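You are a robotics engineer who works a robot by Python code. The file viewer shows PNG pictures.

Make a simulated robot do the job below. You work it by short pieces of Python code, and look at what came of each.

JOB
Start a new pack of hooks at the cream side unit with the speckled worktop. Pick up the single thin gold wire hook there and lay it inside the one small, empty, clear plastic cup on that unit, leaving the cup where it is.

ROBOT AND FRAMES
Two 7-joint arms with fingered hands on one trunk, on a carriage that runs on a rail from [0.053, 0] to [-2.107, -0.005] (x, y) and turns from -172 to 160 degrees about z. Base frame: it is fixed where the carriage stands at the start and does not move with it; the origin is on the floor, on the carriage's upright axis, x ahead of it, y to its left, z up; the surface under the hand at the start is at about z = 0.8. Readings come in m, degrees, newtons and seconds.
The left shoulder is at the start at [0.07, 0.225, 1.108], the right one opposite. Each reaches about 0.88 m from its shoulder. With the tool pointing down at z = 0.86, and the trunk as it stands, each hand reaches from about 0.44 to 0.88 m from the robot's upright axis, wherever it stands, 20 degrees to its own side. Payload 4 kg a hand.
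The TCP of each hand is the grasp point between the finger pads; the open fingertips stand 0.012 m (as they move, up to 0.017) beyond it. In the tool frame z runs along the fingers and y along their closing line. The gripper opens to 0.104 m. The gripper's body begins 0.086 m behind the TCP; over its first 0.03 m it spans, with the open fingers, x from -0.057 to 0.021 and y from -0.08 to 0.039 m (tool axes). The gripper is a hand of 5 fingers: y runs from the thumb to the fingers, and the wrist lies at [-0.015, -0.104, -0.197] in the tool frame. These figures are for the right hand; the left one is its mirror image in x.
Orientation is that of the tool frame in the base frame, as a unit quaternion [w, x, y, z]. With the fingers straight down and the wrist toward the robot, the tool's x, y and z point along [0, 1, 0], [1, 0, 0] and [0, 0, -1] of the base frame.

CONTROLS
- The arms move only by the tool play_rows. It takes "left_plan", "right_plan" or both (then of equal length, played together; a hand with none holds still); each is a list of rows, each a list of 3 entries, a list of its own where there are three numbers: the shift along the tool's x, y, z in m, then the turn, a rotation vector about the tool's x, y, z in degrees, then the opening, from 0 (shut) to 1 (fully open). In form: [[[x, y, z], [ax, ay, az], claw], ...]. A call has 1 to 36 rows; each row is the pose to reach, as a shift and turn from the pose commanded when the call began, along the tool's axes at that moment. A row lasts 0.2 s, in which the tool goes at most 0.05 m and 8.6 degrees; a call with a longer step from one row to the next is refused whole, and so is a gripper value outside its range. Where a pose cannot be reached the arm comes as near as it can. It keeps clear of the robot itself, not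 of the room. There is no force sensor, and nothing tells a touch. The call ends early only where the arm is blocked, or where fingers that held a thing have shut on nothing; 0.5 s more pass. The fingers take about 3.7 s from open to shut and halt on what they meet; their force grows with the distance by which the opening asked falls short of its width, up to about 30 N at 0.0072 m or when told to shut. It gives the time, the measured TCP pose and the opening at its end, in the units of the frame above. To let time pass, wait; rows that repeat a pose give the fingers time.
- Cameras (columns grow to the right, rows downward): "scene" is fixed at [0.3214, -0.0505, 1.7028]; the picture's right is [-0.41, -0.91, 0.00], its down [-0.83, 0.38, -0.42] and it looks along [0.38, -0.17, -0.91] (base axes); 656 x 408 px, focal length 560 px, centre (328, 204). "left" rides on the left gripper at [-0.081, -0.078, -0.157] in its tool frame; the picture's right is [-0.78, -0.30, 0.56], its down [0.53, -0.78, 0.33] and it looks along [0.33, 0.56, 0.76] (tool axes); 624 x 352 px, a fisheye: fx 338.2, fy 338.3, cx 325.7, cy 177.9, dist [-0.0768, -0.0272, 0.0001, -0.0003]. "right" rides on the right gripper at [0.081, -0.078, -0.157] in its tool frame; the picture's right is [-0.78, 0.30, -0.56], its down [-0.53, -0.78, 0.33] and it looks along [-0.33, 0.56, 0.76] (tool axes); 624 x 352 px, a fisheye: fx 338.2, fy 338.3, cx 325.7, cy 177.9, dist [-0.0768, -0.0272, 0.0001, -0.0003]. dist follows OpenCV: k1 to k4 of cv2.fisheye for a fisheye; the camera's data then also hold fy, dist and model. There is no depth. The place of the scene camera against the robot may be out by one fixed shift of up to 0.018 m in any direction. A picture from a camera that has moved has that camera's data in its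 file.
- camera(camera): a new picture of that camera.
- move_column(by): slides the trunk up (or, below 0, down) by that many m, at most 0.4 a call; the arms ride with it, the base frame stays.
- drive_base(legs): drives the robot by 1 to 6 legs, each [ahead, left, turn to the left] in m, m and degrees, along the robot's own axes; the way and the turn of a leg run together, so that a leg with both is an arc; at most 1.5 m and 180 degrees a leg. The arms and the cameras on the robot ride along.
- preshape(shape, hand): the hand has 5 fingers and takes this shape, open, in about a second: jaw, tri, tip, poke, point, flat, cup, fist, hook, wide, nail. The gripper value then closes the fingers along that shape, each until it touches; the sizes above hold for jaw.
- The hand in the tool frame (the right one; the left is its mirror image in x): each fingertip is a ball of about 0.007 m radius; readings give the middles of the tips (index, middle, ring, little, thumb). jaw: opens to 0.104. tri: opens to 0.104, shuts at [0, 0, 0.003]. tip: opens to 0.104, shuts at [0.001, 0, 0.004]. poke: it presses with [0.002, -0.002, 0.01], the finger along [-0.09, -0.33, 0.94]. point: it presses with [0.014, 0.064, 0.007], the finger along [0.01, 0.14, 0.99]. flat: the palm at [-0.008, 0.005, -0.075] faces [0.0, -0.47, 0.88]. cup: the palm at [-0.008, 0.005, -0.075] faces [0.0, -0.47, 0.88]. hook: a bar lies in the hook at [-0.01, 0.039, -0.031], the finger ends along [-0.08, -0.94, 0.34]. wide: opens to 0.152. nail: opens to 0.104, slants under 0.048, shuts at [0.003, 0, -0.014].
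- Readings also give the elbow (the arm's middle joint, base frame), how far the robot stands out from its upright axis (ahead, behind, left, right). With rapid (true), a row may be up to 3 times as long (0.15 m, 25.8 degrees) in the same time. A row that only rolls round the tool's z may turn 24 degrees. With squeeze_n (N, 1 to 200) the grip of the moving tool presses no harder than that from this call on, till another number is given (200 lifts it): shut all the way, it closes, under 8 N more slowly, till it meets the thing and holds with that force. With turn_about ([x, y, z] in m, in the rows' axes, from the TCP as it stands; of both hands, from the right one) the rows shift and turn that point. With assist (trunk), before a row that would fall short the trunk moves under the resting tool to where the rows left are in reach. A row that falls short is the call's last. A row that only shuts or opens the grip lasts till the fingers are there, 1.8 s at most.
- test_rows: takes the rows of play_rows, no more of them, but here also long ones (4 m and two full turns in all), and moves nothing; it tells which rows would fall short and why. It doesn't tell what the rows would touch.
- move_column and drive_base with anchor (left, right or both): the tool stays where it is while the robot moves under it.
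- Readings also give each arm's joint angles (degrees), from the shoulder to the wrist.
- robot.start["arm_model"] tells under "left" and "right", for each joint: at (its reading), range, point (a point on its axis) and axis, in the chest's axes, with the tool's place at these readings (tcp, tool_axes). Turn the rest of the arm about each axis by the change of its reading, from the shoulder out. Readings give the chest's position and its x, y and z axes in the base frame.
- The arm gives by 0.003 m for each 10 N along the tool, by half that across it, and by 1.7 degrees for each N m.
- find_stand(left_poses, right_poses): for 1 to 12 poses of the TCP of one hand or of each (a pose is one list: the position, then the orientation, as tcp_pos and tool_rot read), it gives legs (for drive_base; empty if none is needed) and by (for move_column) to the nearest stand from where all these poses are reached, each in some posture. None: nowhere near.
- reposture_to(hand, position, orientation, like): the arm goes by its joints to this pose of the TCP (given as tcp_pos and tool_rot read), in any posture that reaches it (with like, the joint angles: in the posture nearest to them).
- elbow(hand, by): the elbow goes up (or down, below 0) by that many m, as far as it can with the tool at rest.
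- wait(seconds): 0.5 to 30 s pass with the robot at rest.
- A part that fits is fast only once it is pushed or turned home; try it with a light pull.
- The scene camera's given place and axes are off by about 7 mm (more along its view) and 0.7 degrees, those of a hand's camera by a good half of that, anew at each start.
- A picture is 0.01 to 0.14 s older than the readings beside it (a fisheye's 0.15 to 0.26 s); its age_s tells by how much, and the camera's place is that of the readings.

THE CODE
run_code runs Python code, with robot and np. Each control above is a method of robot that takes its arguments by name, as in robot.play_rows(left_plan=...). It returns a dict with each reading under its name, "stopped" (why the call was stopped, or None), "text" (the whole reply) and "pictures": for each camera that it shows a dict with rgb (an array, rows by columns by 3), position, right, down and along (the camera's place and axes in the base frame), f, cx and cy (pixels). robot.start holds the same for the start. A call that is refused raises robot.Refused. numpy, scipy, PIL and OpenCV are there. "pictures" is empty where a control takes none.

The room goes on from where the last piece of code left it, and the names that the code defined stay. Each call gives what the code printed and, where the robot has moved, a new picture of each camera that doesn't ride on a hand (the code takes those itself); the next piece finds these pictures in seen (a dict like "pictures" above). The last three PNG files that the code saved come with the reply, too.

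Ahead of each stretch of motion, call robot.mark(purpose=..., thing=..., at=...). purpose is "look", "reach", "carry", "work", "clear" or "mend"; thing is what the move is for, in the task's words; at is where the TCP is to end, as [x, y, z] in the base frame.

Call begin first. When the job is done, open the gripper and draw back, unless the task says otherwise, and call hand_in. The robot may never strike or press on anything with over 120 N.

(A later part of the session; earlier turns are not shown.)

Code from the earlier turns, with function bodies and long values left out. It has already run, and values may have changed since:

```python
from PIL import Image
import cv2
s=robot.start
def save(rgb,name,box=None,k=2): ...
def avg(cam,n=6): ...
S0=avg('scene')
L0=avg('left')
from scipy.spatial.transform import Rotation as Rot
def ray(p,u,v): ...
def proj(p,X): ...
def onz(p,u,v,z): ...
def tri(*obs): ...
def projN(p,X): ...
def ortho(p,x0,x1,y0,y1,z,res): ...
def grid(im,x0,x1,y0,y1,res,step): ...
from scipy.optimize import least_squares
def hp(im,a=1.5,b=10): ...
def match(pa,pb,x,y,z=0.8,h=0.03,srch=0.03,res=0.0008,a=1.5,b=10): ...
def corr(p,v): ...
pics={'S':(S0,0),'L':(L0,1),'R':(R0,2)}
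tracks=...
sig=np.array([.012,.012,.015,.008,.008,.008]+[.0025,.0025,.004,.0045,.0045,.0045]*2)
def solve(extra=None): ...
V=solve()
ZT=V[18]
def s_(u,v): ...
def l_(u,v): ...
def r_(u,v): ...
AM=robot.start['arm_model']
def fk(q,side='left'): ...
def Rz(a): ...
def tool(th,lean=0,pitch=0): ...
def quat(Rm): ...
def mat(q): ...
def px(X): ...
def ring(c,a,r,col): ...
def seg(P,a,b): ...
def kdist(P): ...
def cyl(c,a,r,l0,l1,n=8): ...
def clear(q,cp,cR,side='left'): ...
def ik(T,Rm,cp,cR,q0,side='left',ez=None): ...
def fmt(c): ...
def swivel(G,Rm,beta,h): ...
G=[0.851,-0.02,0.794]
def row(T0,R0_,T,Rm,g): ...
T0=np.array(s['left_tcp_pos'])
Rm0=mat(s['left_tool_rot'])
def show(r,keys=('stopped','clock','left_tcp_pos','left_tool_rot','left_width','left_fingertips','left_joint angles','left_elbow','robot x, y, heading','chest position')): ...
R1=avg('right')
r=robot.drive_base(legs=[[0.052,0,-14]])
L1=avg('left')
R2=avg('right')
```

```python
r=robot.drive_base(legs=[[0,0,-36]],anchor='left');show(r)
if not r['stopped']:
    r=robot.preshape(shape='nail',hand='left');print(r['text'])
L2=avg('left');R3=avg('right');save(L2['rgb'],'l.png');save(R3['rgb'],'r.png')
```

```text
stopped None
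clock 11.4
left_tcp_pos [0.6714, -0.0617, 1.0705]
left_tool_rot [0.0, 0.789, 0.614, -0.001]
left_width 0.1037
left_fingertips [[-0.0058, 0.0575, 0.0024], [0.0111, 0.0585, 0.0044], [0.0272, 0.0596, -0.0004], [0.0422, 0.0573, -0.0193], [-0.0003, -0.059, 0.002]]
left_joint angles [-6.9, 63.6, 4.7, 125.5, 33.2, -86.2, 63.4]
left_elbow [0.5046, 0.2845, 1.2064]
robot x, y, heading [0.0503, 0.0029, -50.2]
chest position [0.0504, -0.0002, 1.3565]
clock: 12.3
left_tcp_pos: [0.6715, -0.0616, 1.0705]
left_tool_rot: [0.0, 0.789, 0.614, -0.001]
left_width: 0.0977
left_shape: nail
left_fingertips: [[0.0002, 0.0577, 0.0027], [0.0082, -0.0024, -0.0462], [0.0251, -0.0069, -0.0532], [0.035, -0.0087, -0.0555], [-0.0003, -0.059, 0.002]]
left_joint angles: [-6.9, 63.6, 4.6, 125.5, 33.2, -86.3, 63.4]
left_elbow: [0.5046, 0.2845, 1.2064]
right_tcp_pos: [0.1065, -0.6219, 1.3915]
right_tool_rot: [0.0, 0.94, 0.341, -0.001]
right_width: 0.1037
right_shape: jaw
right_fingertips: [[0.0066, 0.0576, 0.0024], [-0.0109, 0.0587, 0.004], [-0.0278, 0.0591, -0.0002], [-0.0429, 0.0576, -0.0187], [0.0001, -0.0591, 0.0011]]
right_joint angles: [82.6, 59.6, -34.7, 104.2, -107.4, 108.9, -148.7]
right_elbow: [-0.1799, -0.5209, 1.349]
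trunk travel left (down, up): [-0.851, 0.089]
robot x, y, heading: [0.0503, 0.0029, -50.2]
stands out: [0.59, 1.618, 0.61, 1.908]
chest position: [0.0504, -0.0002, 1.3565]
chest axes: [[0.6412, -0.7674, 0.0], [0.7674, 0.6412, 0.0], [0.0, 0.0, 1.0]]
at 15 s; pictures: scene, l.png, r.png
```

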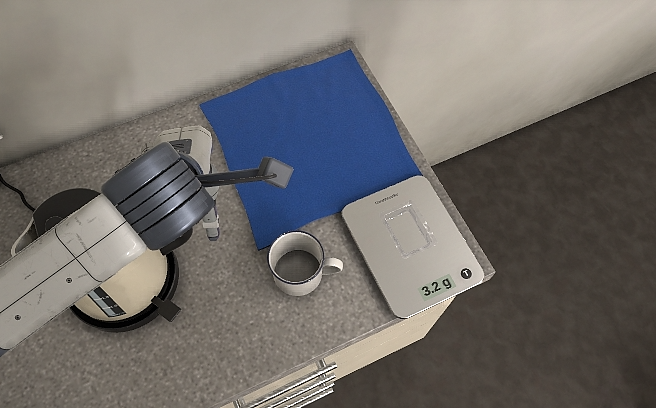

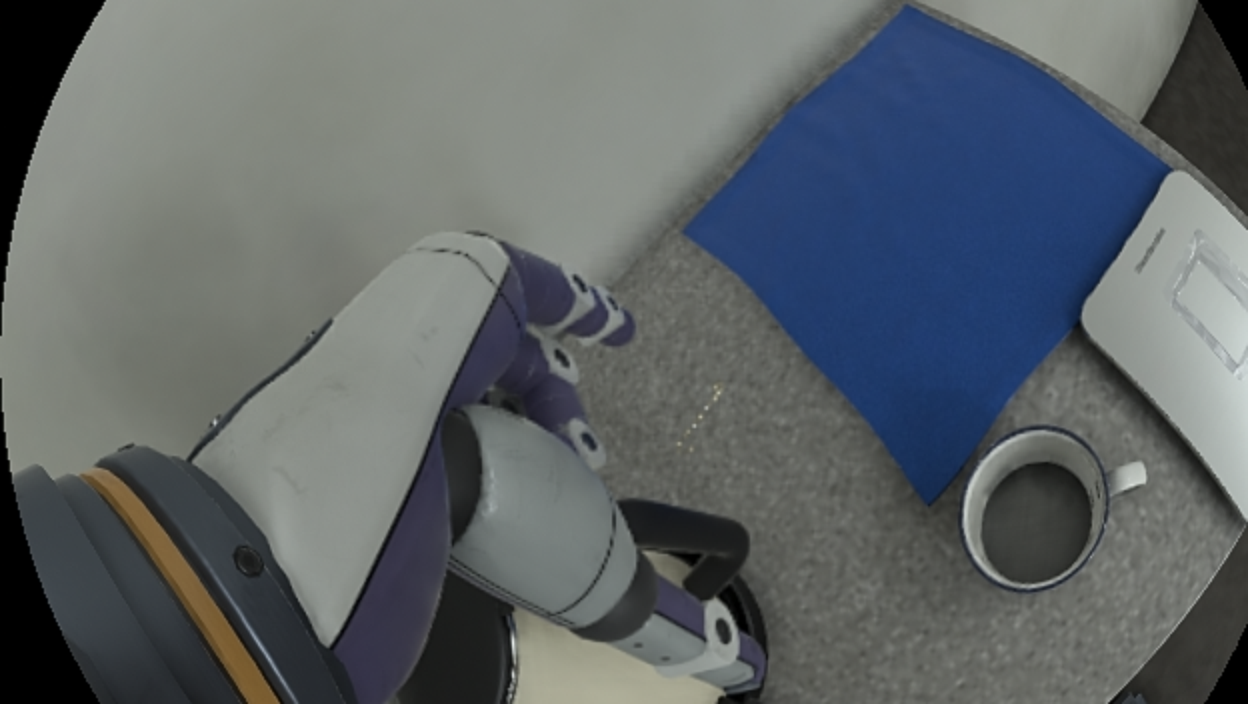

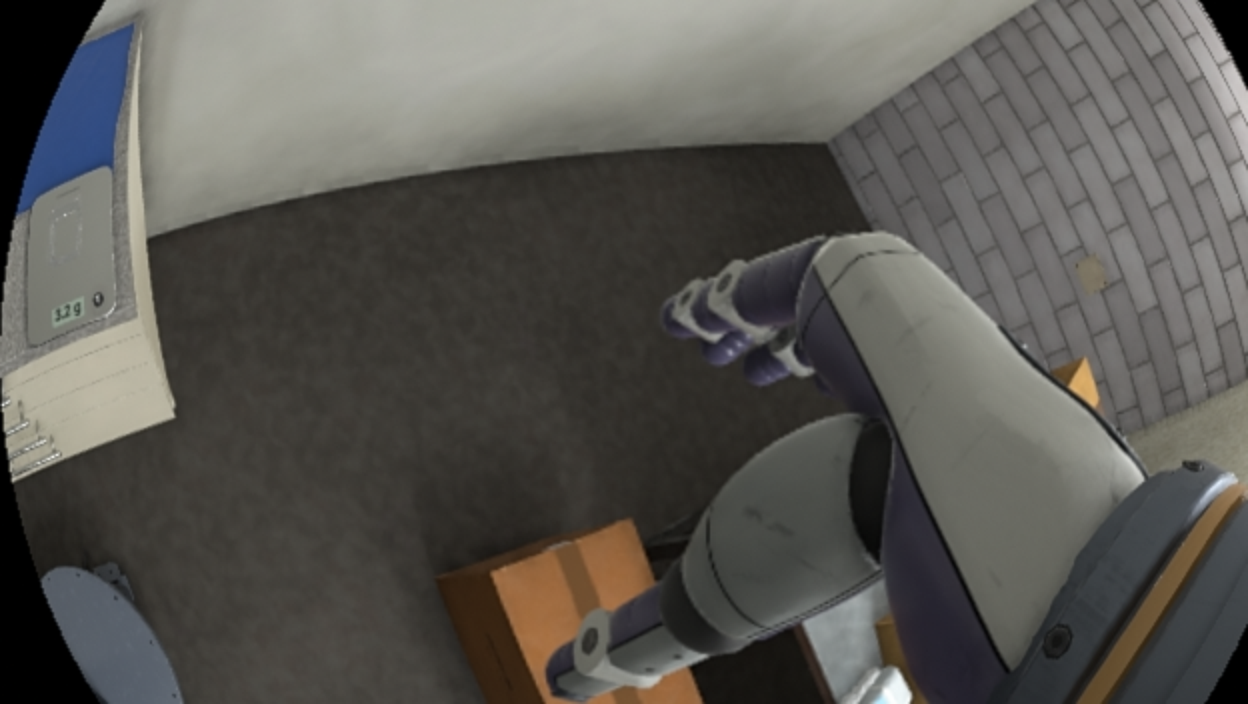

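```python
state=r
def free(x,y): return 0.5<x<0.99 and -0.2<y<0.2 and not(x>0.54 and y<-0.07)
def addpic(name,p,i,ref='S',h=0.025,step=0.045,thr=0.7,res=0.0008,srch=0.008):
    pics[name]=(p,i);pc=corr(p,V[6*i:6*i+6]);j=pics[ref][1];rc=corr(pics[ref][0],V[6*j:6*j+6]);ds=[]
    for x in np.arange(0.505,1.0,step):
      for y in np.arange(-0.16,0.2,step):
        if not free(x,y): continue
        uv=proj(pc,[x,y,ZT])
        if not(25<uv[0]<600 and 20<uv[1]<332): continue
        m,d=match(rc,pc,x,y,ZT,h,srch,res)
        if m>thr and np.linalg.norm(d)<0.006:
            tracks.append(({ref:proj(rc,[x,y,ZT]),name:proj(pc,[x+d[0],y+d[1],ZT])},0.0));ds.append(d)
    print(name,len(ds),np.mean(ds,0) if ds else None,np.std(ds,0) if ds else None)
addpic('L1',L1,1);addpic('L2',L2,1);addpic('R1',R1,2);addpic('R2',R2,2)
def solve():
    names=[k for k in pics if k!='S'];n=len(names);sp=np.tile([.0005]*3+[.0012]*3,n)
    def res(v):
        C={k:corr(p,v[6*i:6*i+6]+(v[19+6*names.index(k):25+6*names.index(k)] if k!='S' else 0)) for k,(p,i) in pics.items()};r=[v[:18]/sig,[(v[18]-.8)/.01],v[19:]/sp]
        for o,dz in tracks:
            P=np.array([onz(C[k],*uv,v[18]+dz) for k,uv in o.items()]);r.append(((P-P.mean(0))[:,:2]/(.0002 if dz==0 and len(o)<3 else .0005)).ravel())
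        return np.concatenate(r)
    s_=least_squares(res,np.r_[V[:19],np.zeros(6*n)],x_scale=np.r_[sig,.01,sp],loss='soft_l1',f_scale=2,max_nfev=12)
    cov=np.linalg.inv(s_.jac.T@s_.jac);print(s_.x[:18].reshape(3,6),s_.x[18],'\nsd',np.sqrt(np.diag(cov))[:19],s_.cost,len(s_.fun));return s_.x
V=solve();ZT=V[18]
Sc=corr(S0,V[:6]);cl=lambda p:corr(p,V[6:12]);cr=lambda p:corr(p,V[12:18])
print('shaft',onz(Sc,139.5+620/12,154.5+283/12,ZT),onz(Sc,139.5+315/12,154.5+450/12,ZT))
def overlay(p,lines,k=3):
    im=np.asarray(Image.fromarray(np.asarray(p['rgb']).astype(np.uint8)).resize((p['rgb'].shape[1]*k,p['rgb'].shape[0]*k),Image.BICUBIC)).copy()
    for Ln in lines: cv2.polylines(im,[((projN(p,np.array(Ln))+.5)*k).astype(np.int32)],False,(255,0,0),1)
    return im
HL=[[[.727,.06,.988],[.725,.012,.988],[.725,-.001,.972],[.724,0,.86],[.726,.06,.85]],cyl(np.array([.727,.122,1.0]),np.array([0,0,1.]),.065,0,0,1),cyl(np.array([.727,.122,.81]),np.array([0,0,1.]),.085,0,0,1)]
a=overlay(cr(R1),HL,6)[:900,200:900];b=overlay(cl(L1),HL,3)[156:,600:1300];c=overlay(Sc,HL,4)[600:1500,100:900]
Image.fromarray(np.hstack([a,b,c])).save('k.png')
```

```text
L1 18 [ 0.0025 -0.0016] [0.0003 0.0003]
L2 16 [ 0.0007 -0.0018] [0.0002 0.0003]
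R1 33 [0.0017 0.0027] [0.0007 0.0003]
R2 23 [0.003  0.0005] [0.0006 0.0002]
[[ 0.0119 -0.0079  0.0066  0.0037  0.005   0.0028]
 [-0.0009  0.0016 -0.003  -0.0022 -0.0023  0.0006]
 [ 0.0021  0.0019  0.0038 -0.0021 -0.0046 -0.0019]] 0.7964611892404434 
sd [0.0023 0.0021 0.0027 0.0016 0.0023 0.0026 0.0018 0.0018 0.0027 0.0021
 0.0018 0.0024 0.0019 0.0018 0.0025 0.002  0.0017 0.0023 0.0032] 37.854881778974345 523
shaft [ 0.856  -0.0395  0.7965] [0.8482 0.011  0.7965]
at 15 s; pictures: none, as the robot has not moved
```

View /workdir/runs/start0/k.png

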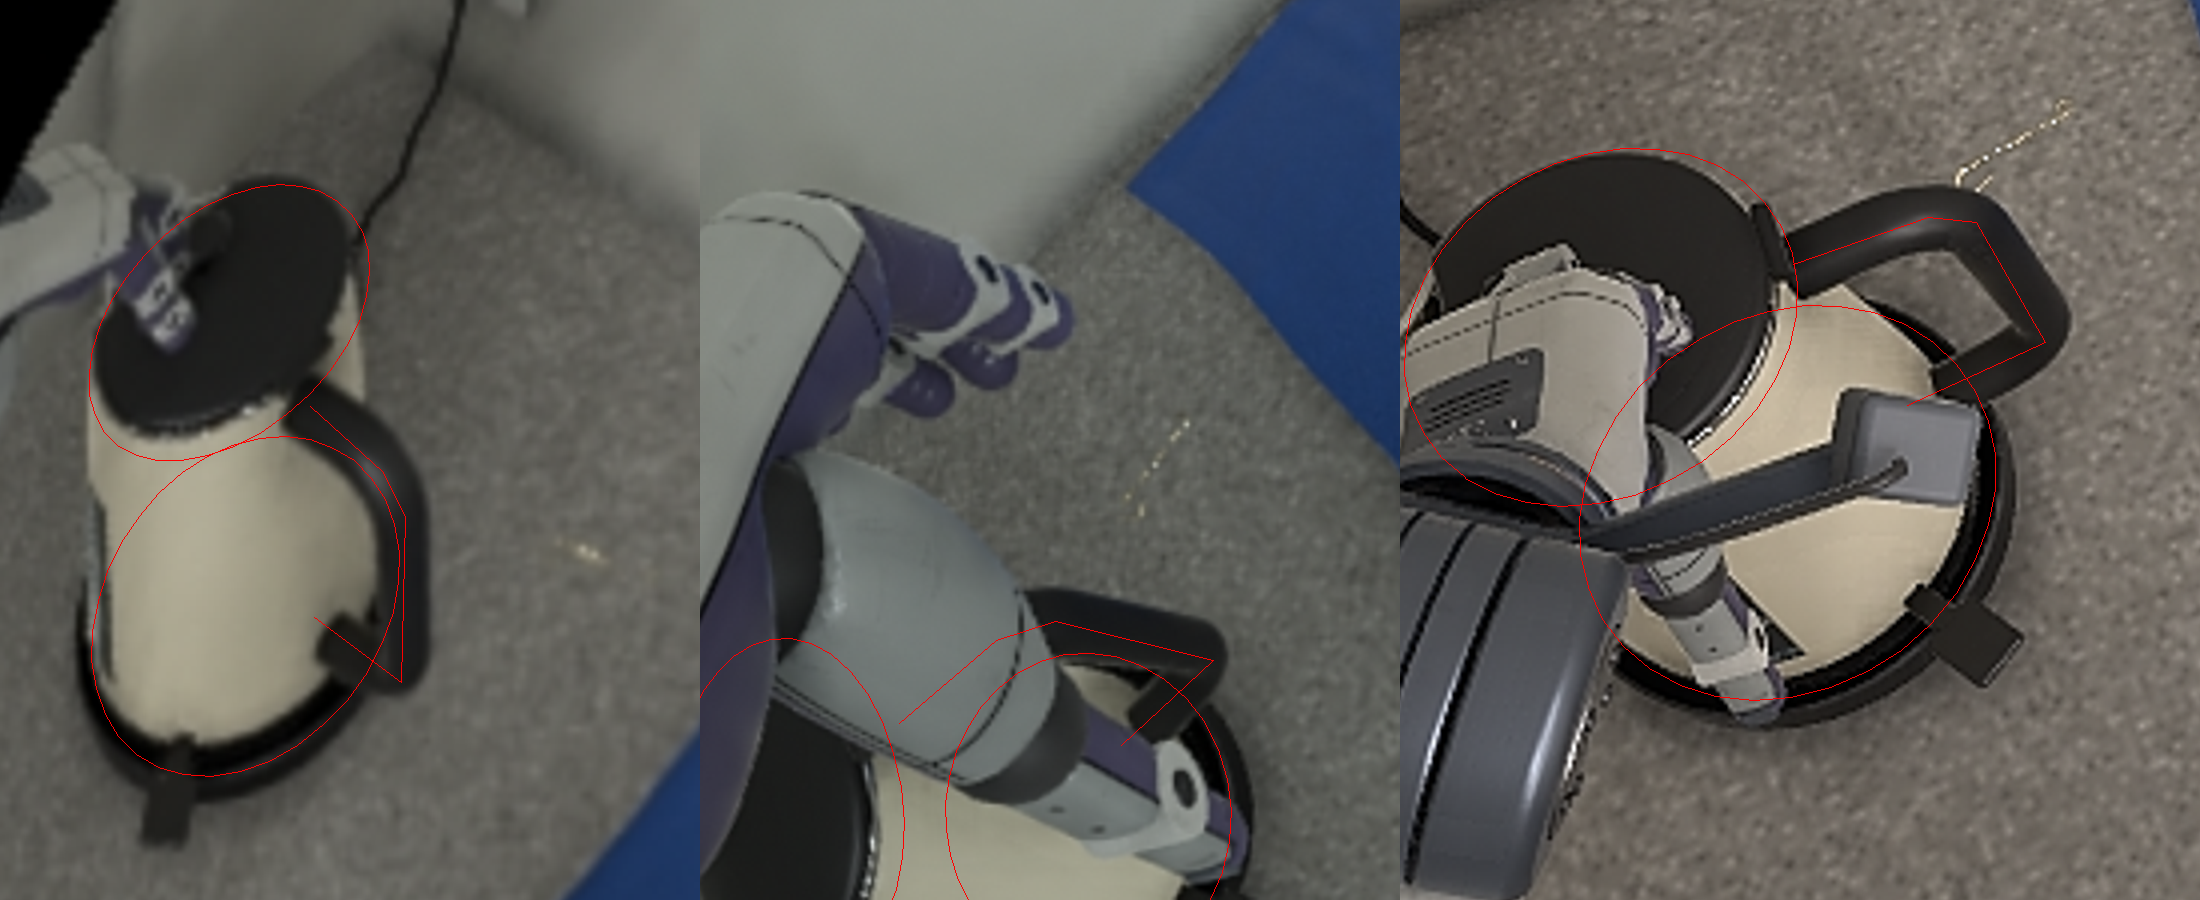

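```python
_kd=kdist
def kdist(P): return np.minimum(_kd(P-[.002,-.002,0]),np.linalg.norm(P-[.729,.12,1.03],axis=1)-.02)
from math import comb
def bez(Ps,t): n=len(Ps)-1;return sum(comb(n,i)*t**i*(1-t)**(n-i)*np.array(P,float) for i,P in enumerate(Ps))
def ease(t): return t*t*(3-2*t)
def path(Ps,Ra,Rb,n,rf=None):
    rv=Rot.from_matrix(Ra.T@Rb).as_rotvec();out=[]
    for i in range(1,n+1):
        t=ease(i/n);out.append((bez(Ps,t),Ra@Rot.from_rotvec(rv*(rf(i/n) if rf else t)).as_matrix()))
    return out
def cur(r): return np.array(r['left_tcp_pos']),mat(r['left_tool_rot'])
def chest(r): return np.array(r['chest position']),np.array(r['chest axes']).T
def check(ps,r):
    q=np.array(r['left_joint angles']);cp,cR=chest(r)
    for T,Rm in ps:
        q,e=ik(T,Rm,cp,cR,q);tips=np.array([[0,-.06,0],[0,.06,0],[0,-.06,-.06],[.045,0.02,-.04]])@Rm.T+T
        print(T.round(3),round(e,1),fmt(clear(q,cp,cR)),'tips',(kdist(tips).min()-.012).round(3))
T0,Rm0=cur(state)
H=np.array([0.853,-0.024,0.84]);RG=tool(31,6)
ps=path([T0,[.78,-.07,1.06],[.853,-.04,.98],H],Rm0,RG,17,lambda t:ease(min(1,t/.8)))
check(ps,state)
rows=[row(T0,Rm0,T,Rm,0.18) for T,Rm in ps]
print(robot.test_rows(left_plan=rows)['text'])
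```

```text
[ 0.675 -0.062  1.07 ] 0.0 {'wrist': 0.252, 'fore': 0.204, 'flange': 0.191, 'palm': 0.154, 'cam': 0.284, 'elbow': array([0.504, 0.283, 1.205])} tips 0.095
[ 0.684 -0.062  1.069] 0.0 {'wrist': 0.25, 'fore': 0.199, 'flange': 0.19, 'palm': 0.152, 'cam': 0.28, 'elbow': array([0.508, 0.277, 1.203])} tips 0.094
[ 0.698 -0.063  1.066] 0.0 {'wrist': 0.246, 'fore': 0.191, 'flange': 0.186, 'palm': 0.15, 'cam': 0.273, 'elbow': array([0.512, 0.267, 1.198])} tips 0.093
[ 0.715 -0.063  1.062] 0.0 {'wrist': 0.24, 'fore': 0.181, 'flange': 0.181, 'palm': 0.146, 'cam': 0.265, 'elbow': array([0.517, 0.254, 1.191])} tips 0.093
[ 0.734 -0.062  1.055] 0.0 {'wrist': 0.233, 'fore': 0.169, 'flange': 0.174, 'palm': 0.14, 'cam': 0.254, 'elbow': array([0.521, 0.24 , 1.184])} tips 0.088
[ 0.755 -0.061  1.045] 0.0 {'wrist': 0.223, 'fore': 0.157, 'flange': 0.165, 'palm': 0.132, 'cam': 0.243, 'elbow': array([0.524, 0.224, 1.177])} tips 0.076
[ 0.775 -0.058  1.031] 0.0 {'wrist': 0.207, 'fore': 0.144, 'flange': 0.151, 'palm': 0.121, 'cam': 0.232, 'elbow': array([0.527, 0.208, 1.169])} tips 0.064
[ 0.794 -0.054  1.014] 0.0 {'wrist': 0.189, 'fore': 0.131, 'flange': 0.134, 'palm': 0.107, 'cam': 0.22, 'elbow': array([0.529, 0.192, 1.163])} tips 0.055
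[ 0.811 -0.05   0.993] 0.0 {'wrist': 0.171, 'fore': 0.119, 'flange': 0.116, 'palm': 0.09, 'cam': 0.208, 'elbow': array([0.53 , 0.177, 1.156])} tips 0.051
[ 0.825 -0.045  0.97 ] 0.0 {'wrist': 0.151, 'fore': 0.106, 'flange': 0.098, 'palm': 0.072, 'cam': 0.198, 'elbow': array([0.53 , 0.161, 1.15 ])} tips 0.054
[ 0.836 -0.04   0.945] 0.0 {'wrist': 0.132, 'fore': 0.094, 'flange': 0.082, 'palm': 0.054, 'cam': 0.187, 'elbow': array([0.529, 0.147, 1.145])} tips 0.061
[ 0.844 -0.035  0.92 ] 0.0 {'wrist': 0.114, 'fore': 0.082, 'flange': 0.068, 'palm': 0.041, 'cam': 0.176, 'elbow': array([0.528, 0.134, 1.141])} tips 0.066
[ 0.849 -0.031  0.895] 0.0 {'wrist': 0.098, 'fore': 0.071, 'flange': 0.057, 'palm': 0.031, 'cam': 0.167, 'elbow': array([0.526, 0.123, 1.137])} tips 0.069
[ 0.852 -0.028  0.873] 0.0 {'wrist': 0.082, 'fore': 0.057, 'flange': 0.049, 'palm': 0.029, 'cam': 0.159, 'elbow': array([0.524, 0.115, 1.133])} tips 0.069
[ 0.853 -0.026  0.856] 0.0 {'wrist': 0.071, 'fore': 0.044, 'flange': 0.044, 'palm': 0.028, 'cam': 0.154, 'elbow': array([0.522, 0.109, 1.13 ])} tips 0.069
[ 0.853 -0.024  0.844] 0.0 {'wrist': 0.063, 'fore': 0.036, 'flange': 0.041, 'palm': 0.028, 'cam': 0.15, 'elbow': array([0.521, 0.104, 1.129])} tips 0.068
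[ 0.853 -0.024  0.84 ] 0.0 {'wrist': 0.061, 'fore': 0.034, 'flange': 0.04, 'palm': 0.028, 'cam': 0.15, 'elbow': array([0.52 , 0.102, 1.128])} tips 0.067
every row is in reach
left fingertips at the last pose, as now bent (base frame): [[0.904, 0.005, 0.838], [0.849, -0.023, 0.888], [0.838, -0.012, 0.897], [0.831, -0.003, 0.905], [0.802, -0.056, 0.838]]
at 17 s; pictures: scene
```

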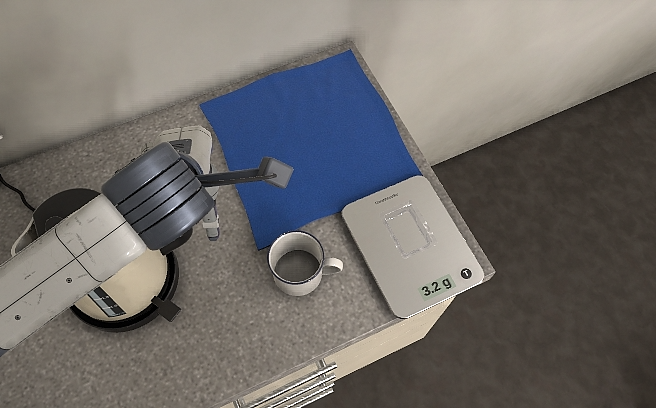

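```python
rows=[row(T0,Rm0,T,Rm,max(.18,1-.82*(i+1)/15)) for i,(T,Rm) in enumerate(ps)]
robot.mark(purpose='reach',thing='thin gold wire hook',at=[0.853,-0.02,0.793])
state=robot.play_rows(left_plan=rows);show(state);cmd=(H.copy(),RG.copy())
print(fmt(clear(state['left_joint angles'],*chest(state))))
L3=avg('left');st3=state;save(L3['rgb'],'l.png');save(L3['rgb'],'z.png',(260,160,420,300),7)
```

```text
stopped None
clock 20.6
left_tcp_pos [0.8527, -0.0248, 0.8388]
left_tool_rot [-0.045, 0.494, 0.868, 0.026]
left_width 0.0176
left_fingertips [[-0.0031, 0.0135, -0.0138], [0.0093, -0.0043, -0.0483], [0.0254, -0.0071, -0.0561], [0.0363, -0.0078, -0.0618], [-0.0012, -0.0164, -0.0163]]
left_joint angles [30.1, 37.5, -21.4, 49.2, 5.0, -71.8, 79.4]
left_elbow [0.523, 0.1028, 1.1275]
robot x, y, heading [0.0503, 0.0029, -50.2]
chest position [0.0505, -0.0001, 1.356]
{'wrist': 0.061, 'fore': 0.034, 'flange': 0.041, 'palm': 0.029, 'cam': 0.15, 'elbow': array([0.521, 0.102, 1.128])}
at 21 s; pictures: scene, l.png, z.png
```

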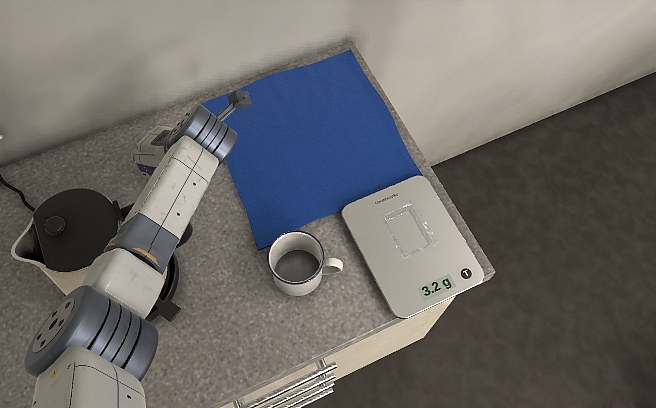

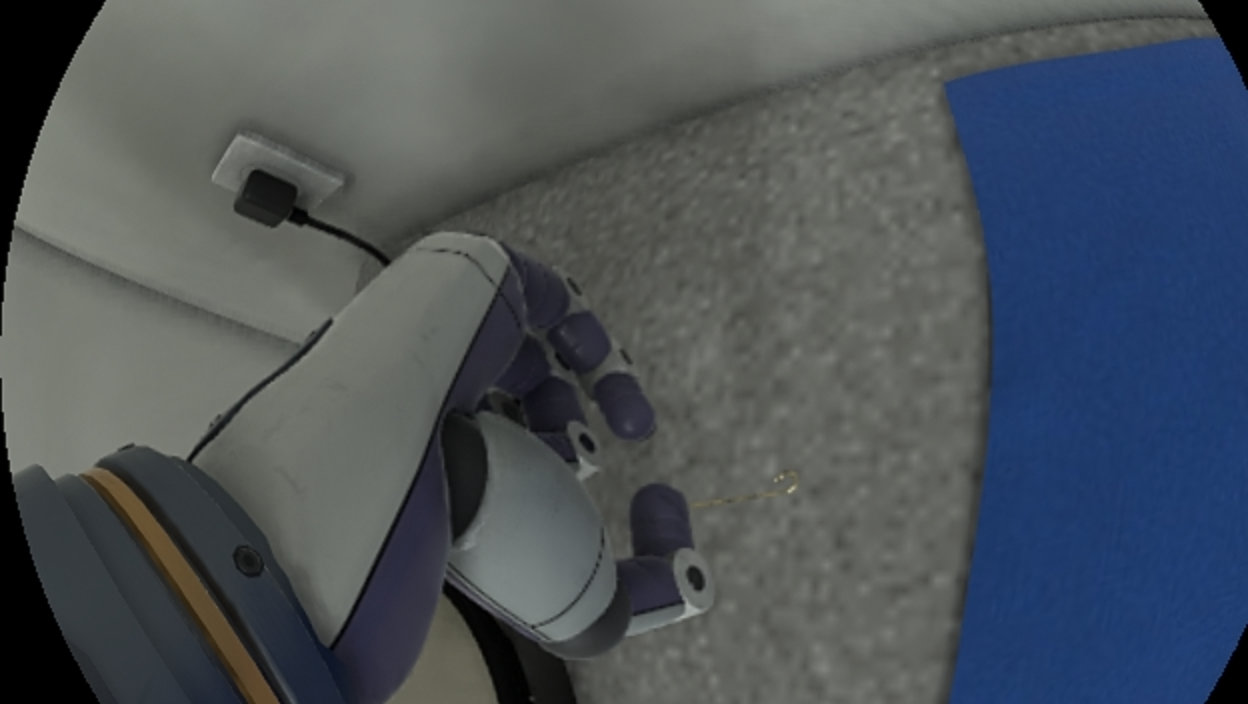

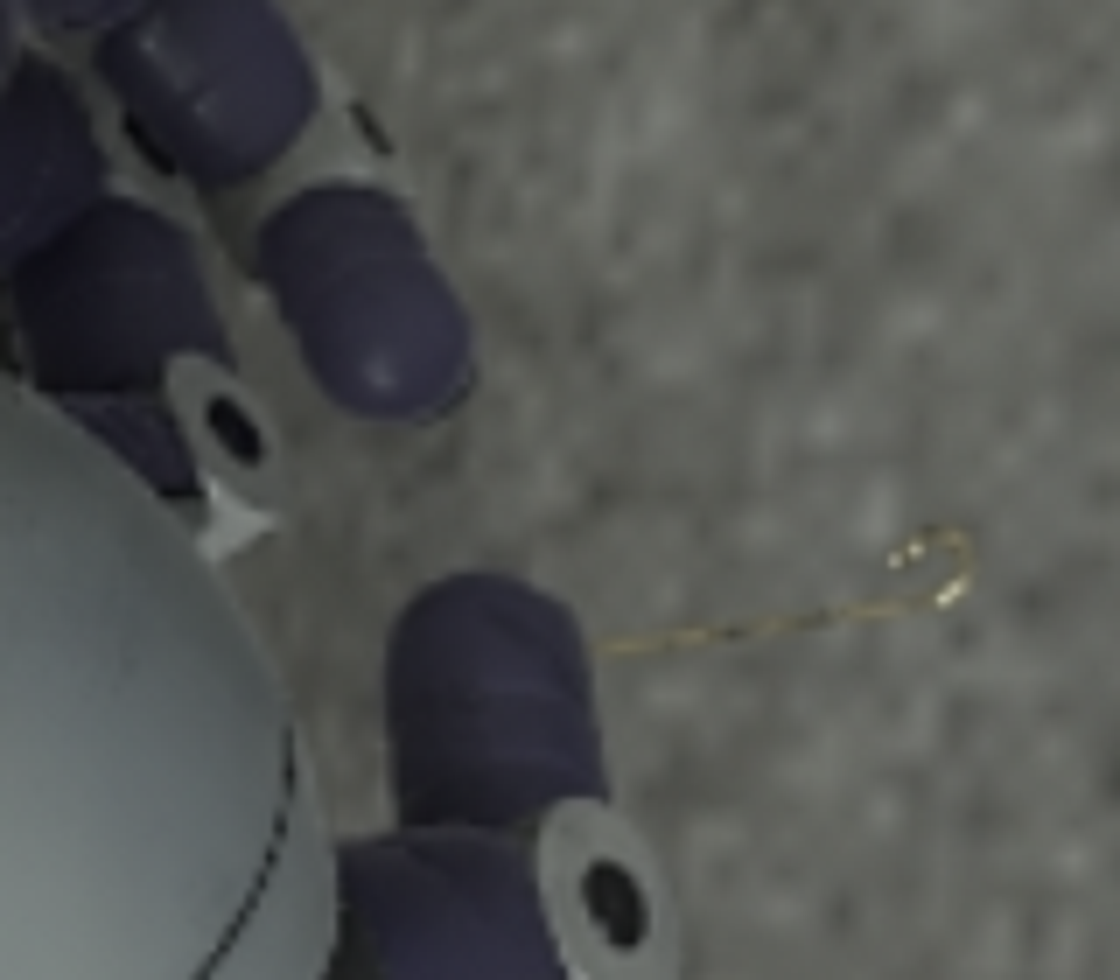

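```python
def tcam(p,st): 
    T,Rm=cur(st);return Rm.T@(p['position']-T),Rm.T@np.stack([p['right'],p['down'],p['along']],1)
print(tcam(L3,st3));print(tcam(L0,s))
T,Rm=cur(st3)
for i in(0,4): print(i,proj(L3,T+Rm@st3['left_fingertips'][i]),proj(cl(L3),T+Rm@st3['left_fingertips'][i]))
T,Rm=cur(s)
for i in(0,1,2,4): print(i,2*proj(L0,T+Rm@s['left_fingertips'][i])+1,2*proj(cl(L0),T+Rm@s['left_fingertips'][i])+1)
addpic('L3',L3,1,h=0.018,step=0.03)
V=solve();ZT=V[18];Sc=corr(S0,V[:6])
print('S shaft',onz(Sc,139.5+620/12,154.5+283/12,ZT),onz(Sc,139.5+315/12,154.5+450/12,ZT))
zp=lambda u,v:(259.5+u/7,159.5+v/7)
print('L3 shaft',[onz(cl(L3),*zp(*a),ZT+.0005) for a in((610,651),(930,603),(968,565),(892,560))]);print(V[19:].reshape(-1,6))
B=(0.81,0.89,-0.06,0.04)
save(np.hstack([grid(ortho(p,*B,ZT,0.00016),*B,0.00016,0.01) for p in(Sc,cl(L1),cl(L3))]),'o.png',k=1)
save(np.clip(L3['rgb']*1.8,0,255),'z.png',(290,180,360,280),10)
save(np.clip(L2['rgb']*1.6,0,255),'z2.png',(320,290,400,352),10)
```

```text
(array([-0.0827, -0.0771, -0.1568]), array([[-0.7767,  0.534 ,  0.3343],
       [-0.2946, -0.7769,  0.5564],
       [ 0.5568,  0.3337,  0.7607]]))
(array([-0.0801, -0.0779, -0.1586]), array([[-0.7775,  0.5334,  0.3331],
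       [-0.2959, -0.7778,  0.5547],
       [ 0.555 ,  0.3327,  0.7625]]))
0 [309.6356 213.7482] [312.2047 209.5937]
4 [319.9491 262.685 ] [322.5086 257.5794]
0 [626.8051 320.0744] [631.2515 314.3003]
1 [591.6276 347.4239] [596.4189 341.4659]
2 [547.9827 365.2469] [553.221  359.1799]
4 [734.7833 667.9501] [738.6184 656.6643]
L3 12 [-0.0033 -0.0039] [0.0007 0.0003]
[[ 0.0129 -0.0095  0.0054  0.0026  0.0076  0.0045]
 [ 0.0006 -0.0007 -0.0029 -0.0014  0.0002  0.0022]
 [ 0.005   0.0034  0.0045 -0.0044 -0.0041 -0.001 ]] 0.7938118317812928 
sd [0.002  0.0019 0.0026 0.0015 0.002  0.0021 0.0017 0.0014 0.0021 0.0017
 0.0015 0.0021 0.002  0.0017 0.0022 0.0017 0.0015 0.002  0.0025] 44.89810616756299 577
S shaft [ 0.8571 -0.0431  0.7938] [0.8494 0.0076 0.7938]
L3 shaft [array([ 0.8503, -0.0079,  0.7943]), array([ 0.8561, -0.0445,  0.7943]), array([ 0.8597, -0.0482,  0.7943]), array([ 0.8602, -0.0399,  0.7943])]
[[ 0.0002  0.0002  0.0002  0.0001  0.0006  0.0016]
 [-0.0002 -0.      0.      0.0002 -0.0005  0.    ]
 [ 0.0005  0.0005 -0.0003 -0.0012  0.0005 -0.0005]
 [-0.      0.      0.0005 -0.0002 -0.0004 -0.0006]
 [ 0.0003  0.0001  0.0002 -0.0007 -0.     -0.0001]
 [ 0.0001  0.     -0.0001  0.0002  0.0003  0.    ]
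 [-0.0007 -0.0009 -0.0005  0.0013 -0.0007 -0.0001]]
at 21 s; pictures: o.png, z.png, z2.png
```

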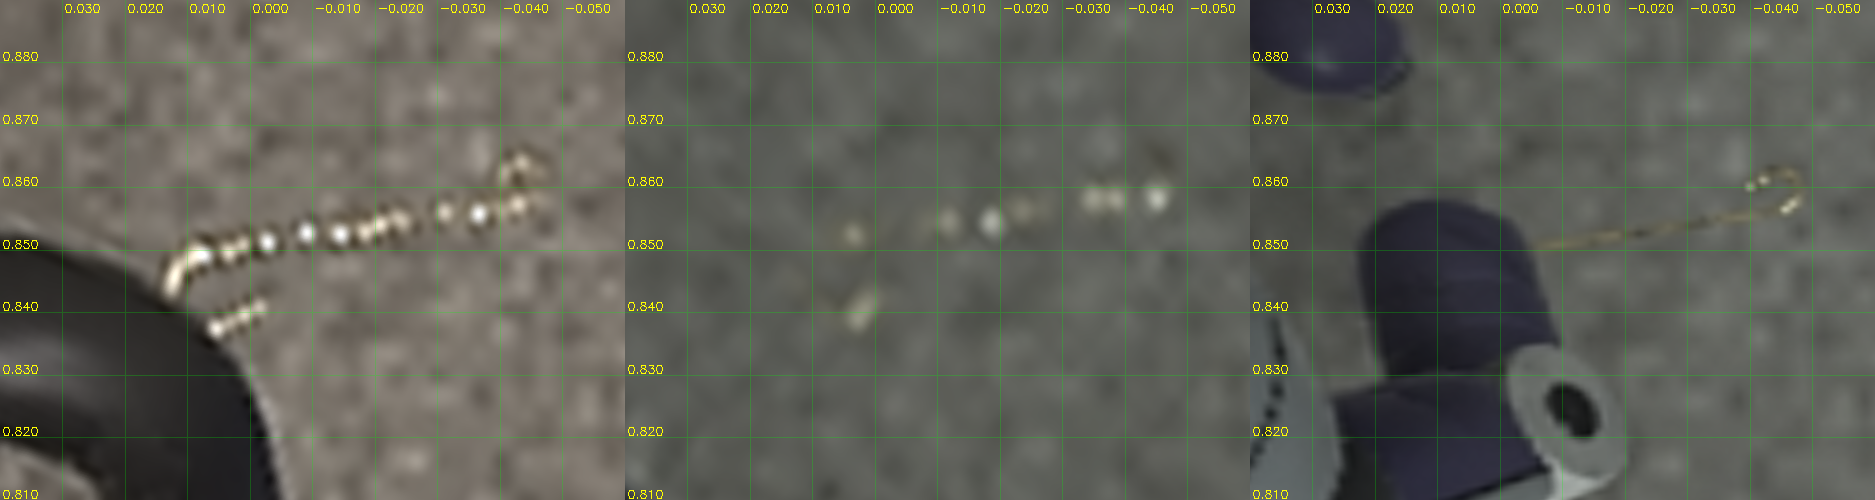

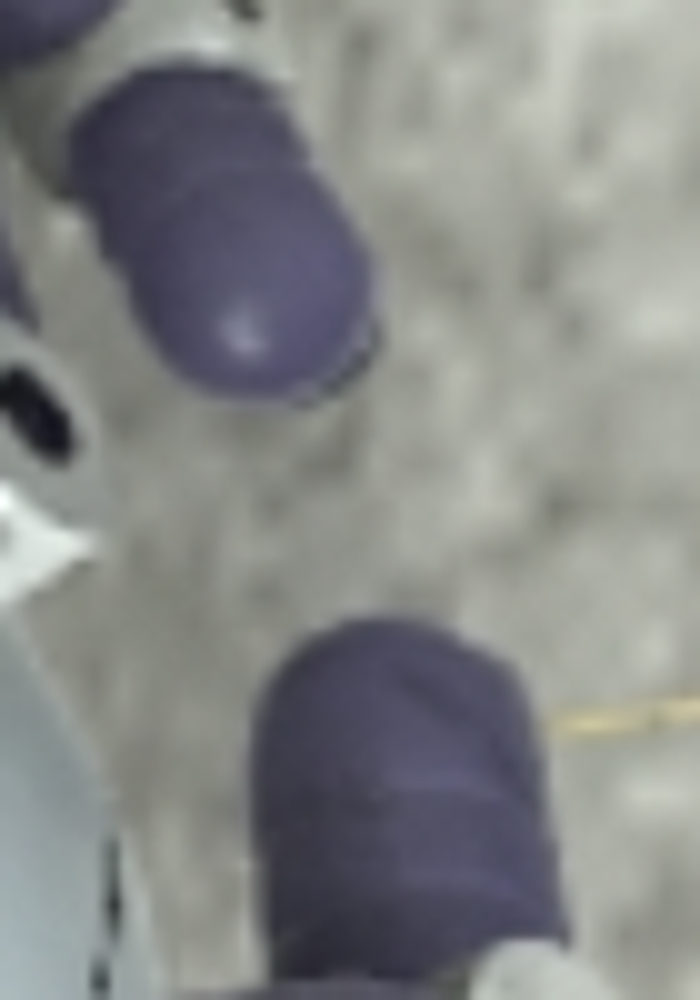

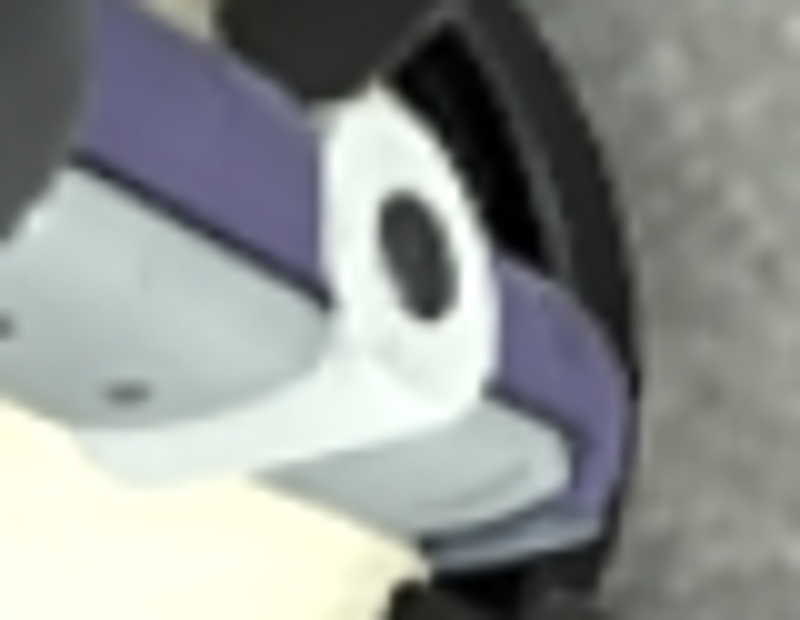

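```python
save(np.hstack([np.clip(p['rgb'][135:200,250:335]*1.8,0,255) for p in(L0,L2)]),'z.png',k=10)
```

```text
at 21 s; pictures: z.png
```

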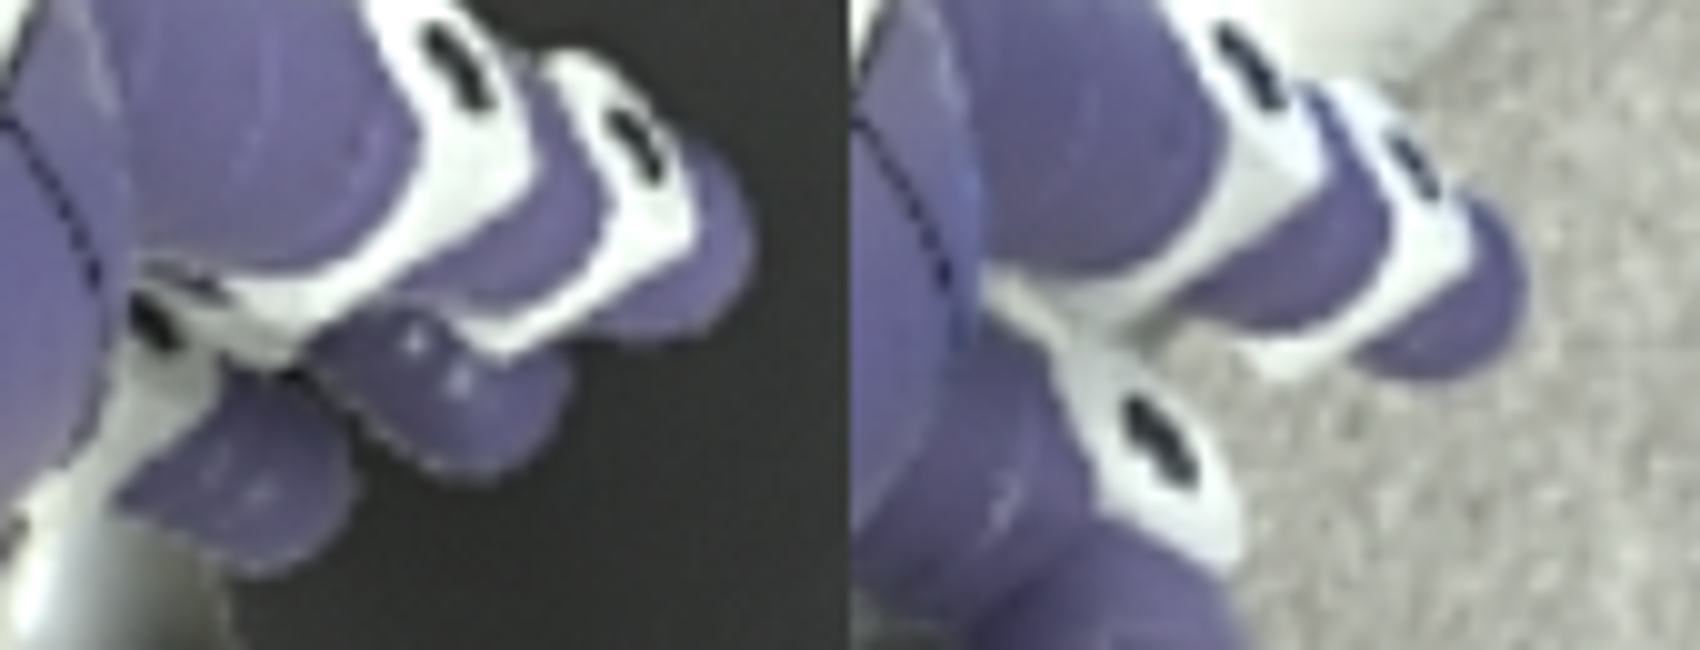

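```python
CM=np.array([[-0.7771,0.5337,0.3337],[-0.2952,-0.7773,0.5555],[0.5559,0.3332,0.7616]]);CP=np.array([-.081,-.078,-.157])
def posed(p,T,Rm):
    q=dict(p);M=Rm@CM;q['position']=T+Rm@CP;q['right'],q['down'],q['along']=M[:,0],M[:,1],M[:,2];return q
def blend(p,st):
    q=posed(p,*cur(st))
    for k in('position','right','down','along'): q[k]=(q[k]+p[k])/2
    return q
TC=posed(L0,np.zeros(3),np.eye(3))
tipobs=[([-.006,.0577,.0025],(313.9,157.8)),([.011,.0586,.0042],(296.4,172.7)),([.0276,.0594,-.0002],(275.3,182.1)),([0.0002,.0577,.0027],(306.9,162.3)),([-.0002,-.0591,.0016],(370,331)),(st3['left_fingertips'][0],(314.5,207.3)),(st3['left_fingertips'][4],(329,255))]
pics['L3']=(blend(L3,st3),1);pics['L']=(blend(L0,s),1)
pics['L1']=(blend(L1,{'left_tcp_pos':[0.6744,-0.0623,1.071],'left_tool_rot':[0.001,0.788,0.616,0.0]}),1)
pics['L2']=(blend(L2,r),1)
def solve():
    names=[k for k in pics if k!='S'];n=len(names);sp=np.tile([.0007]*3+[.0012]*3,n)
    def res(v):
        C={k:corr(p,v[6*i:6*i+6]+(v[19+6*names.index(k):25+6*names.index(k)] if k!='S' else 0)) for k,(p,i) in pics.items()};r=[v[:18]/sig,[(v[18]-.8)/.005],v[19:]/sp]
        for o,dz in tracks:
            P=np.array([onz(C[k],*uv,v[18]+dz) for k,uv in o.items()]);r.append(((P-P.mean(0))[:,:2]/(.00012 if dz==0 and len(o)<3 else .0005)).ravel())
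        c=corr(TC,v[6:12])
        for X,uv in tipobs: r.append((proj(c,X)-uv)/1.2)
        return np.concatenate(r)
    s_=least_squares(res,np.r_[V[:19],np.zeros(6*n)],x_scale=np.r_[sig,.01,sp],loss='soft_l1',f_scale=2,max_nfev=12)
    cov=np.linalg.inv(s_.jac.T@s_.jac);print(s_.x[:18].reshape(3,6),s_.x[18],'\nsd',np.sqrt(np.diag(cov))[:19],s_.cost,len(s_.fun),s_.fun[-2*len(tipobs):]);return s_.x
V=solve();ZT=V[18];Sc=corr(S0,V[:6]);print(V[19:].reshape(-1,6))
print('S shaft',onz(Sc,139.5+620/12,154.5+283/12,ZT),onz(Sc,139.5+315/12,154.5+450/12,ZT))
print('L3 shaft',[onz(cl(pics['L3'][0]),*zp(*a),ZT+.0005) for a in((610,651),(930,603),(968,565),(892,560))])
for th,ln in((31,6),(31,3),(35,3),(35,0),(40,0)):
    q,e=ik([.853,-.021,.786],tool(th,ln),*chest(state),np.array(state['left_joint angles']));print(th,ln,q.round(),round(e,1),fmt(clear(q,*chest(state))))
```

```text
[[ 0.0101 -0.0082  0.0058  0.0034  0.0076  0.0048]
 [-0.0024  0.0011 -0.0031  0.0001  0.0004  0.0026]
 [ 0.0023  0.0014  0.0031 -0.0044 -0.0038 -0.0007]] 0.7964989654493719 
sd [0.0016 0.0011 0.0017 0.0012 0.0016 0.002  0.0004 0.0005 0.0012 0.0016
 0.0013 0.0019 0.0014 0.0011 0.0014 0.0016 0.0013 0.0019 0.0013] 72.61046541968335 591 [ 0.5686  0.0274  0.3416 -0.9857 -0.1461 -0.6348  0.6766  0.6367 -1.5825
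 -0.7612  1.0385  0.9017 -2.0329  0.9857]
[[ 0.0002  0.0001  0.0002  0.0001  0.0006  0.0004]
 [-0.     -0.0002 -0.      0.0006 -0.0003  0.0002]
 [ 0.0008  0.0018 -0.0005 -0.0013  0.0004  0.0003]
 [ 0.0003 -0.0002  0.0005  0.0002 -0.0003 -0.0007]
 [ 0.0005  0.      0.0006 -0.0008 -0.0002 -0.0001]
 [-0.0002  0.0003 -0.0005 -0.0001  0.0002 -0.0001]
 [-0.001  -0.0027 -0.0004  0.0011 -0.0006 -0.0003]]
S shaft [ 0.8561 -0.0406  0.7965] [0.8485 0.01   0.7965]
L3 shaft [array([ 0.8476, -0.006 ,  0.797 ]), array([ 0.8533, -0.0423,  0.797 ]), array([ 0.8569, -0.046 ,  0.797 ]), array([ 0.8574, -0.0378,  0.797 ])]
31 6 [ 35.  32. -24.  32.   2. -60.  81.] 0.0 {'wrist': 0.04, 'fore': 0.009, 'flange': 0.035, 'palm': 0.027, 'cam': 0.146, 'elbow': array([0.518, 0.065, 1.126])}
31 3 [ 31.  34. -22.  37.   3. -60.  83.] 0.0 {'wrist': 0.03, 'fore': 0.002, 'flange': 0.025, 'palm': 0.023, 'cam': 0.138, 'elbow': array([0.514, 0.081, 1.121])}
35 3 [ 33.  33. -22.  34.   2. -61.  86.] 0.0 {'wrist': 0.037, 'fore': 0.007, 'flange': 0.032, 'palm': 0.026, 'cam': 0.144, 'elbow': array([0.516, 0.069, 1.124])}
35 0 [ 30.  34. -21.  38.   2. -60.  88.] 0.0 {'wrist': 0.027, 'fore': 0.0, 'flange': 0.022, 'palm': 0.022, 'cam': 0.136, 'elbow': array([0.511, 0.084, 1.118])}
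40 0 [ 33.  32. -21.  35.   1. -62.  91.] 0.0 {'wrist': 0.036, 'fore': 0.006, 'flange': 0.03, 'palm': 0.027, 'cam': 0.143, 'elbow': array([0.514, 0.07 , 1.122])}
at 21 s; pictures: none, as the robot has not moved
```

```python
cp,cR=chest(state)
def ikz(T,Rm,cp,cR,q0,j3):
    rg=np.array(AM['left']['range']);Tl=cR.T@(np.array(T)-cp);Rl=cR.T@Rm
    def f(q):
        t,r_,P,_=fk(q);return np.concatenate([(t-Tl)*1000,Rot.from_matrix(r_@Rl.T).as_rotvec()*300,[(q[2]-j3)*.5]])
    o=least_squares(f,q0,bounds=(rg[:,0],rg[:,1]));return o.x,np.abs(o.fun[:6]).max()
for dh in(0,.02):
 for th in(35,42,48):
  q=np.array(state['left_joint angles'])
  for j3 in(-22,-60,-90,-120):
    q,e=ikz([.851,-.021,.787],tool(th,0),cp+[0,0,dh],cR,q,j3);print(dh,th,q.round(),round(e,1),fmt(clear(q,cp+[0,0,dh],cR)))
S3=avg('scene');_,_,P,A=fk(state['left_joint angles']);P=P@cR.T+cp
im=overlay(corr(S3,V[:6]),[cyl(P[5],P[4]-P[5],.038,k,k,1) for k in(.04,.08,.12,.16)]+HL[:1],5)[400:1500,400:1400];Image.fromarray(im).save('k.png')
```

```text
0 35 [ 30.  34. -22.  40.   3. -61.  88.] 0.0 {'wrist': 0.026, 'fore': 0.0, 'flange': 0.021, 'palm': 0.02, 'cam': 0.134, 'elbow': array([0.511, 0.089, 1.118])}
0 35 [ 39.  43. -60.  40.  28. -58. 102.] 0.0 {'wrist': 0.025, 'fore': 0.003, 'flange': 0.021, 'palm': 0.02, 'cam': 0.134, 'elbow': array([0.546, 0.098, 1.159])}
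0 35 [ 50.  45. -90.  40.  46. -53. 110.] 0.0 {'wrist': 0.023, 'fore': 0.009, 'flange': 0.021, 'palm': 0.02, 'cam': 0.134, 'elbow': array([0.565, 0.085, 1.19 ])}
0 35 [  60.   43. -120.   40.   65.  -46.  116.] 0.0 {'wrist': 0.021, 'fore': 0.015, 'flange': 0.021, 'palm': 0.02, 'cam': 0.134, 'elbow': array([0.577, 0.06 , 1.217])}
0 42 [ 33.  32. -22.  34.   2. -63.  93.] 0.0 {'wrist': 0.039, 'fore': 0.009, 'flange': 0.032, 'palm': 0.028, 'cam': 0.145, 'elbow': array([0.515, 0.069, 1.123])}
0 42 [ 41.  40. -60.  34.  29. -60. 105.] 0.0 {'wrist': 0.038, 'fore': 0.012, 'flange': 0.032, 'palm': 0.028, 'cam': 0.145, 'elbow': array([0.545, 0.078, 1.158])}
0 42 [ 50.  42. -90.  34.  50. -56. 112.] 0.0 {'wrist': 0.037, 'fore': 0.018, 'flange': 0.032, 'palm': 0.028, 'cam': 0.145, 'elbow': array([0.562, 0.068, 1.185])}
0 42 [  59.   40. -120.   34.   71.  -49.  116.] 0.0 {'wrist': 0.035, 'fore': 0.024, 'flange': 0.032, 'palm': 0.028, 'cam': 0.145, 'elbow': array([0.572, 0.045, 1.209])}
0 48 [ 37.  30. -22.  28.   0. -64.  97.] 0.0 {'wrist': 0.049, 'fore': 0.018, 'flange': 0.04, 'palm': 0.037, 'cam': 0.153, 'elbow': array([0.52 , 0.048, 1.13 ])}
0 48 [ 44.  37. -60.  28.  30. -62. 107.] 0.0 {'wrist': 0.049, 'fore': 0.02, 'flange': 0.04, 'palm': 0.037, 'cam': 0.153, 'elbow': array([0.543, 0.057, 1.158])}
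0 48 [ 51.  38. -90.  28.  53. -58. 112.] 0.0 {'wrist': 0.049, 'fore': 0.026, 'flange': 0.04, 'palm': 0.037, 'cam': 0.153, 'elbow': array([0.557, 0.049, 1.18 ])}
0 48 [  58.   37. -120.   28.   76.  -52.  116.] 0.0 {'wrist': 0.048, 'fore': 0.032, 'flange': 0.04, 'palm': 0.037, 'cam': 0.153, 'elbow': array([0.565, 0.031, 1.2  ])}
0.02 35 [ 33.  32. -22.  31.   1. -56.  89.] 0.0 {'wrist': 0.026, 'fore': 0.005, 'flange': 0.021, 'palm': 0.02, 'cam': 0.134, 'elbow': array([0.511, 0.068, 1.139])}
0.02 35 [ 40.  38. -60.  31.  28. -53. 100.] 0.0 {'wrist': 0.026, 'fore': 0.007, 'flange': 0.021, 'palm': 0.02, 'cam': 0.134, 'elbow': array([0.538, 0.075, 1.169])}
0.02 35 [ 48.  40. -90.  31.  48. -49. 107.] 0.0 {'wrist': 0.024, 'fore': 0.011, 'flange': 0.021, 'palm': 0.02, 'cam': 0.134, 'elbow': array([0.555, 0.066, 1.194])}
0.02 35 [  56.   38. -120.   31.   69.  -43.  112.] 0.0 {'wrist': 0.022, 'fore': 0.016, 'flange': 0.021, 'palm': 0.02, 'cam': 0.134, 'elbow': array([0.564, 0.044, 1.214])}
0.02 42 [ 37.  29. -22.  24.  -1. -57.  94.] 0.0 {'wrist': 0.039, 'fore': 0.016, 'flange': 0.032, 'palm': 0.028, 'cam': 0.145, 'elbow': array([0.516, 0.043, 1.148])}
0.02 42 [ 43.  35. -60.  24.  29. -55. 102.] 0.0 {'wrist': 0.039, 'fore': 0.017, 'flange': 0.032, 'palm': 0.028, 'cam': 0.145, 'elbow': array([0.536, 0.049, 1.169])}
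0.02 42 [ 49.  36. -90.  24.  52. -51. 108.] 0.0 {'wrist': 0.038, 'fore': 0.021, 'flange': 0.032, 'palm': 0.028, 'cam': 0.145, 'elbow': array([0.547, 0.042, 1.187])}
0.02 42 [  55.   35. -120.   24.   76.  -46.  111.] 0.0 {'wrist': 0.037, 'fore': 0.025, 'flange': 0.032, 'palm': 0.028, 'cam': 0.145, 'elbow': array([0.554, 0.027, 1.202])}
0.02 48 [ 46.  25. -22.   7.  -5. -52.  98.] 0.2 {'wrist': 0.049, 'fore': 0.03, 'flange': 0.039, 'palm': 0.037, 'cam': 0.153, 'elbow': array([ 0.527, -0.002,  1.174])}
0.02 48 [ 48.  27. -60.   7.  31. -52. 101.] 0.2 {'wrist': 0.049, 'fore': 0.031, 'flange': 0.039, 'palm': 0.037, 'cam': 0.153, 'elbow': array([ 0.527, -0.002,  1.174])}
0.02 48 [ 50.  28. -90.   7.  59. -51. 103.] 0.2 {'wrist': 0.049, 'fore': 0.032, 'flange': 0.039, 'palm': 0.037, 'cam': 0.153, 'elbow': array([ 0.527, -0.002,  1.174])}
0.02 48 [  51.   27. -120.    7.   88.  -49.  103.] 0.2 {'wrist': 0.05, 'fore': 0.033, 'flange': 0.039, 'palm': 0.037, 'cam': 0.153, 'elbow': array([ 0.527, -0.002,  1.174])}
at 21 s; pictures: k.png
```

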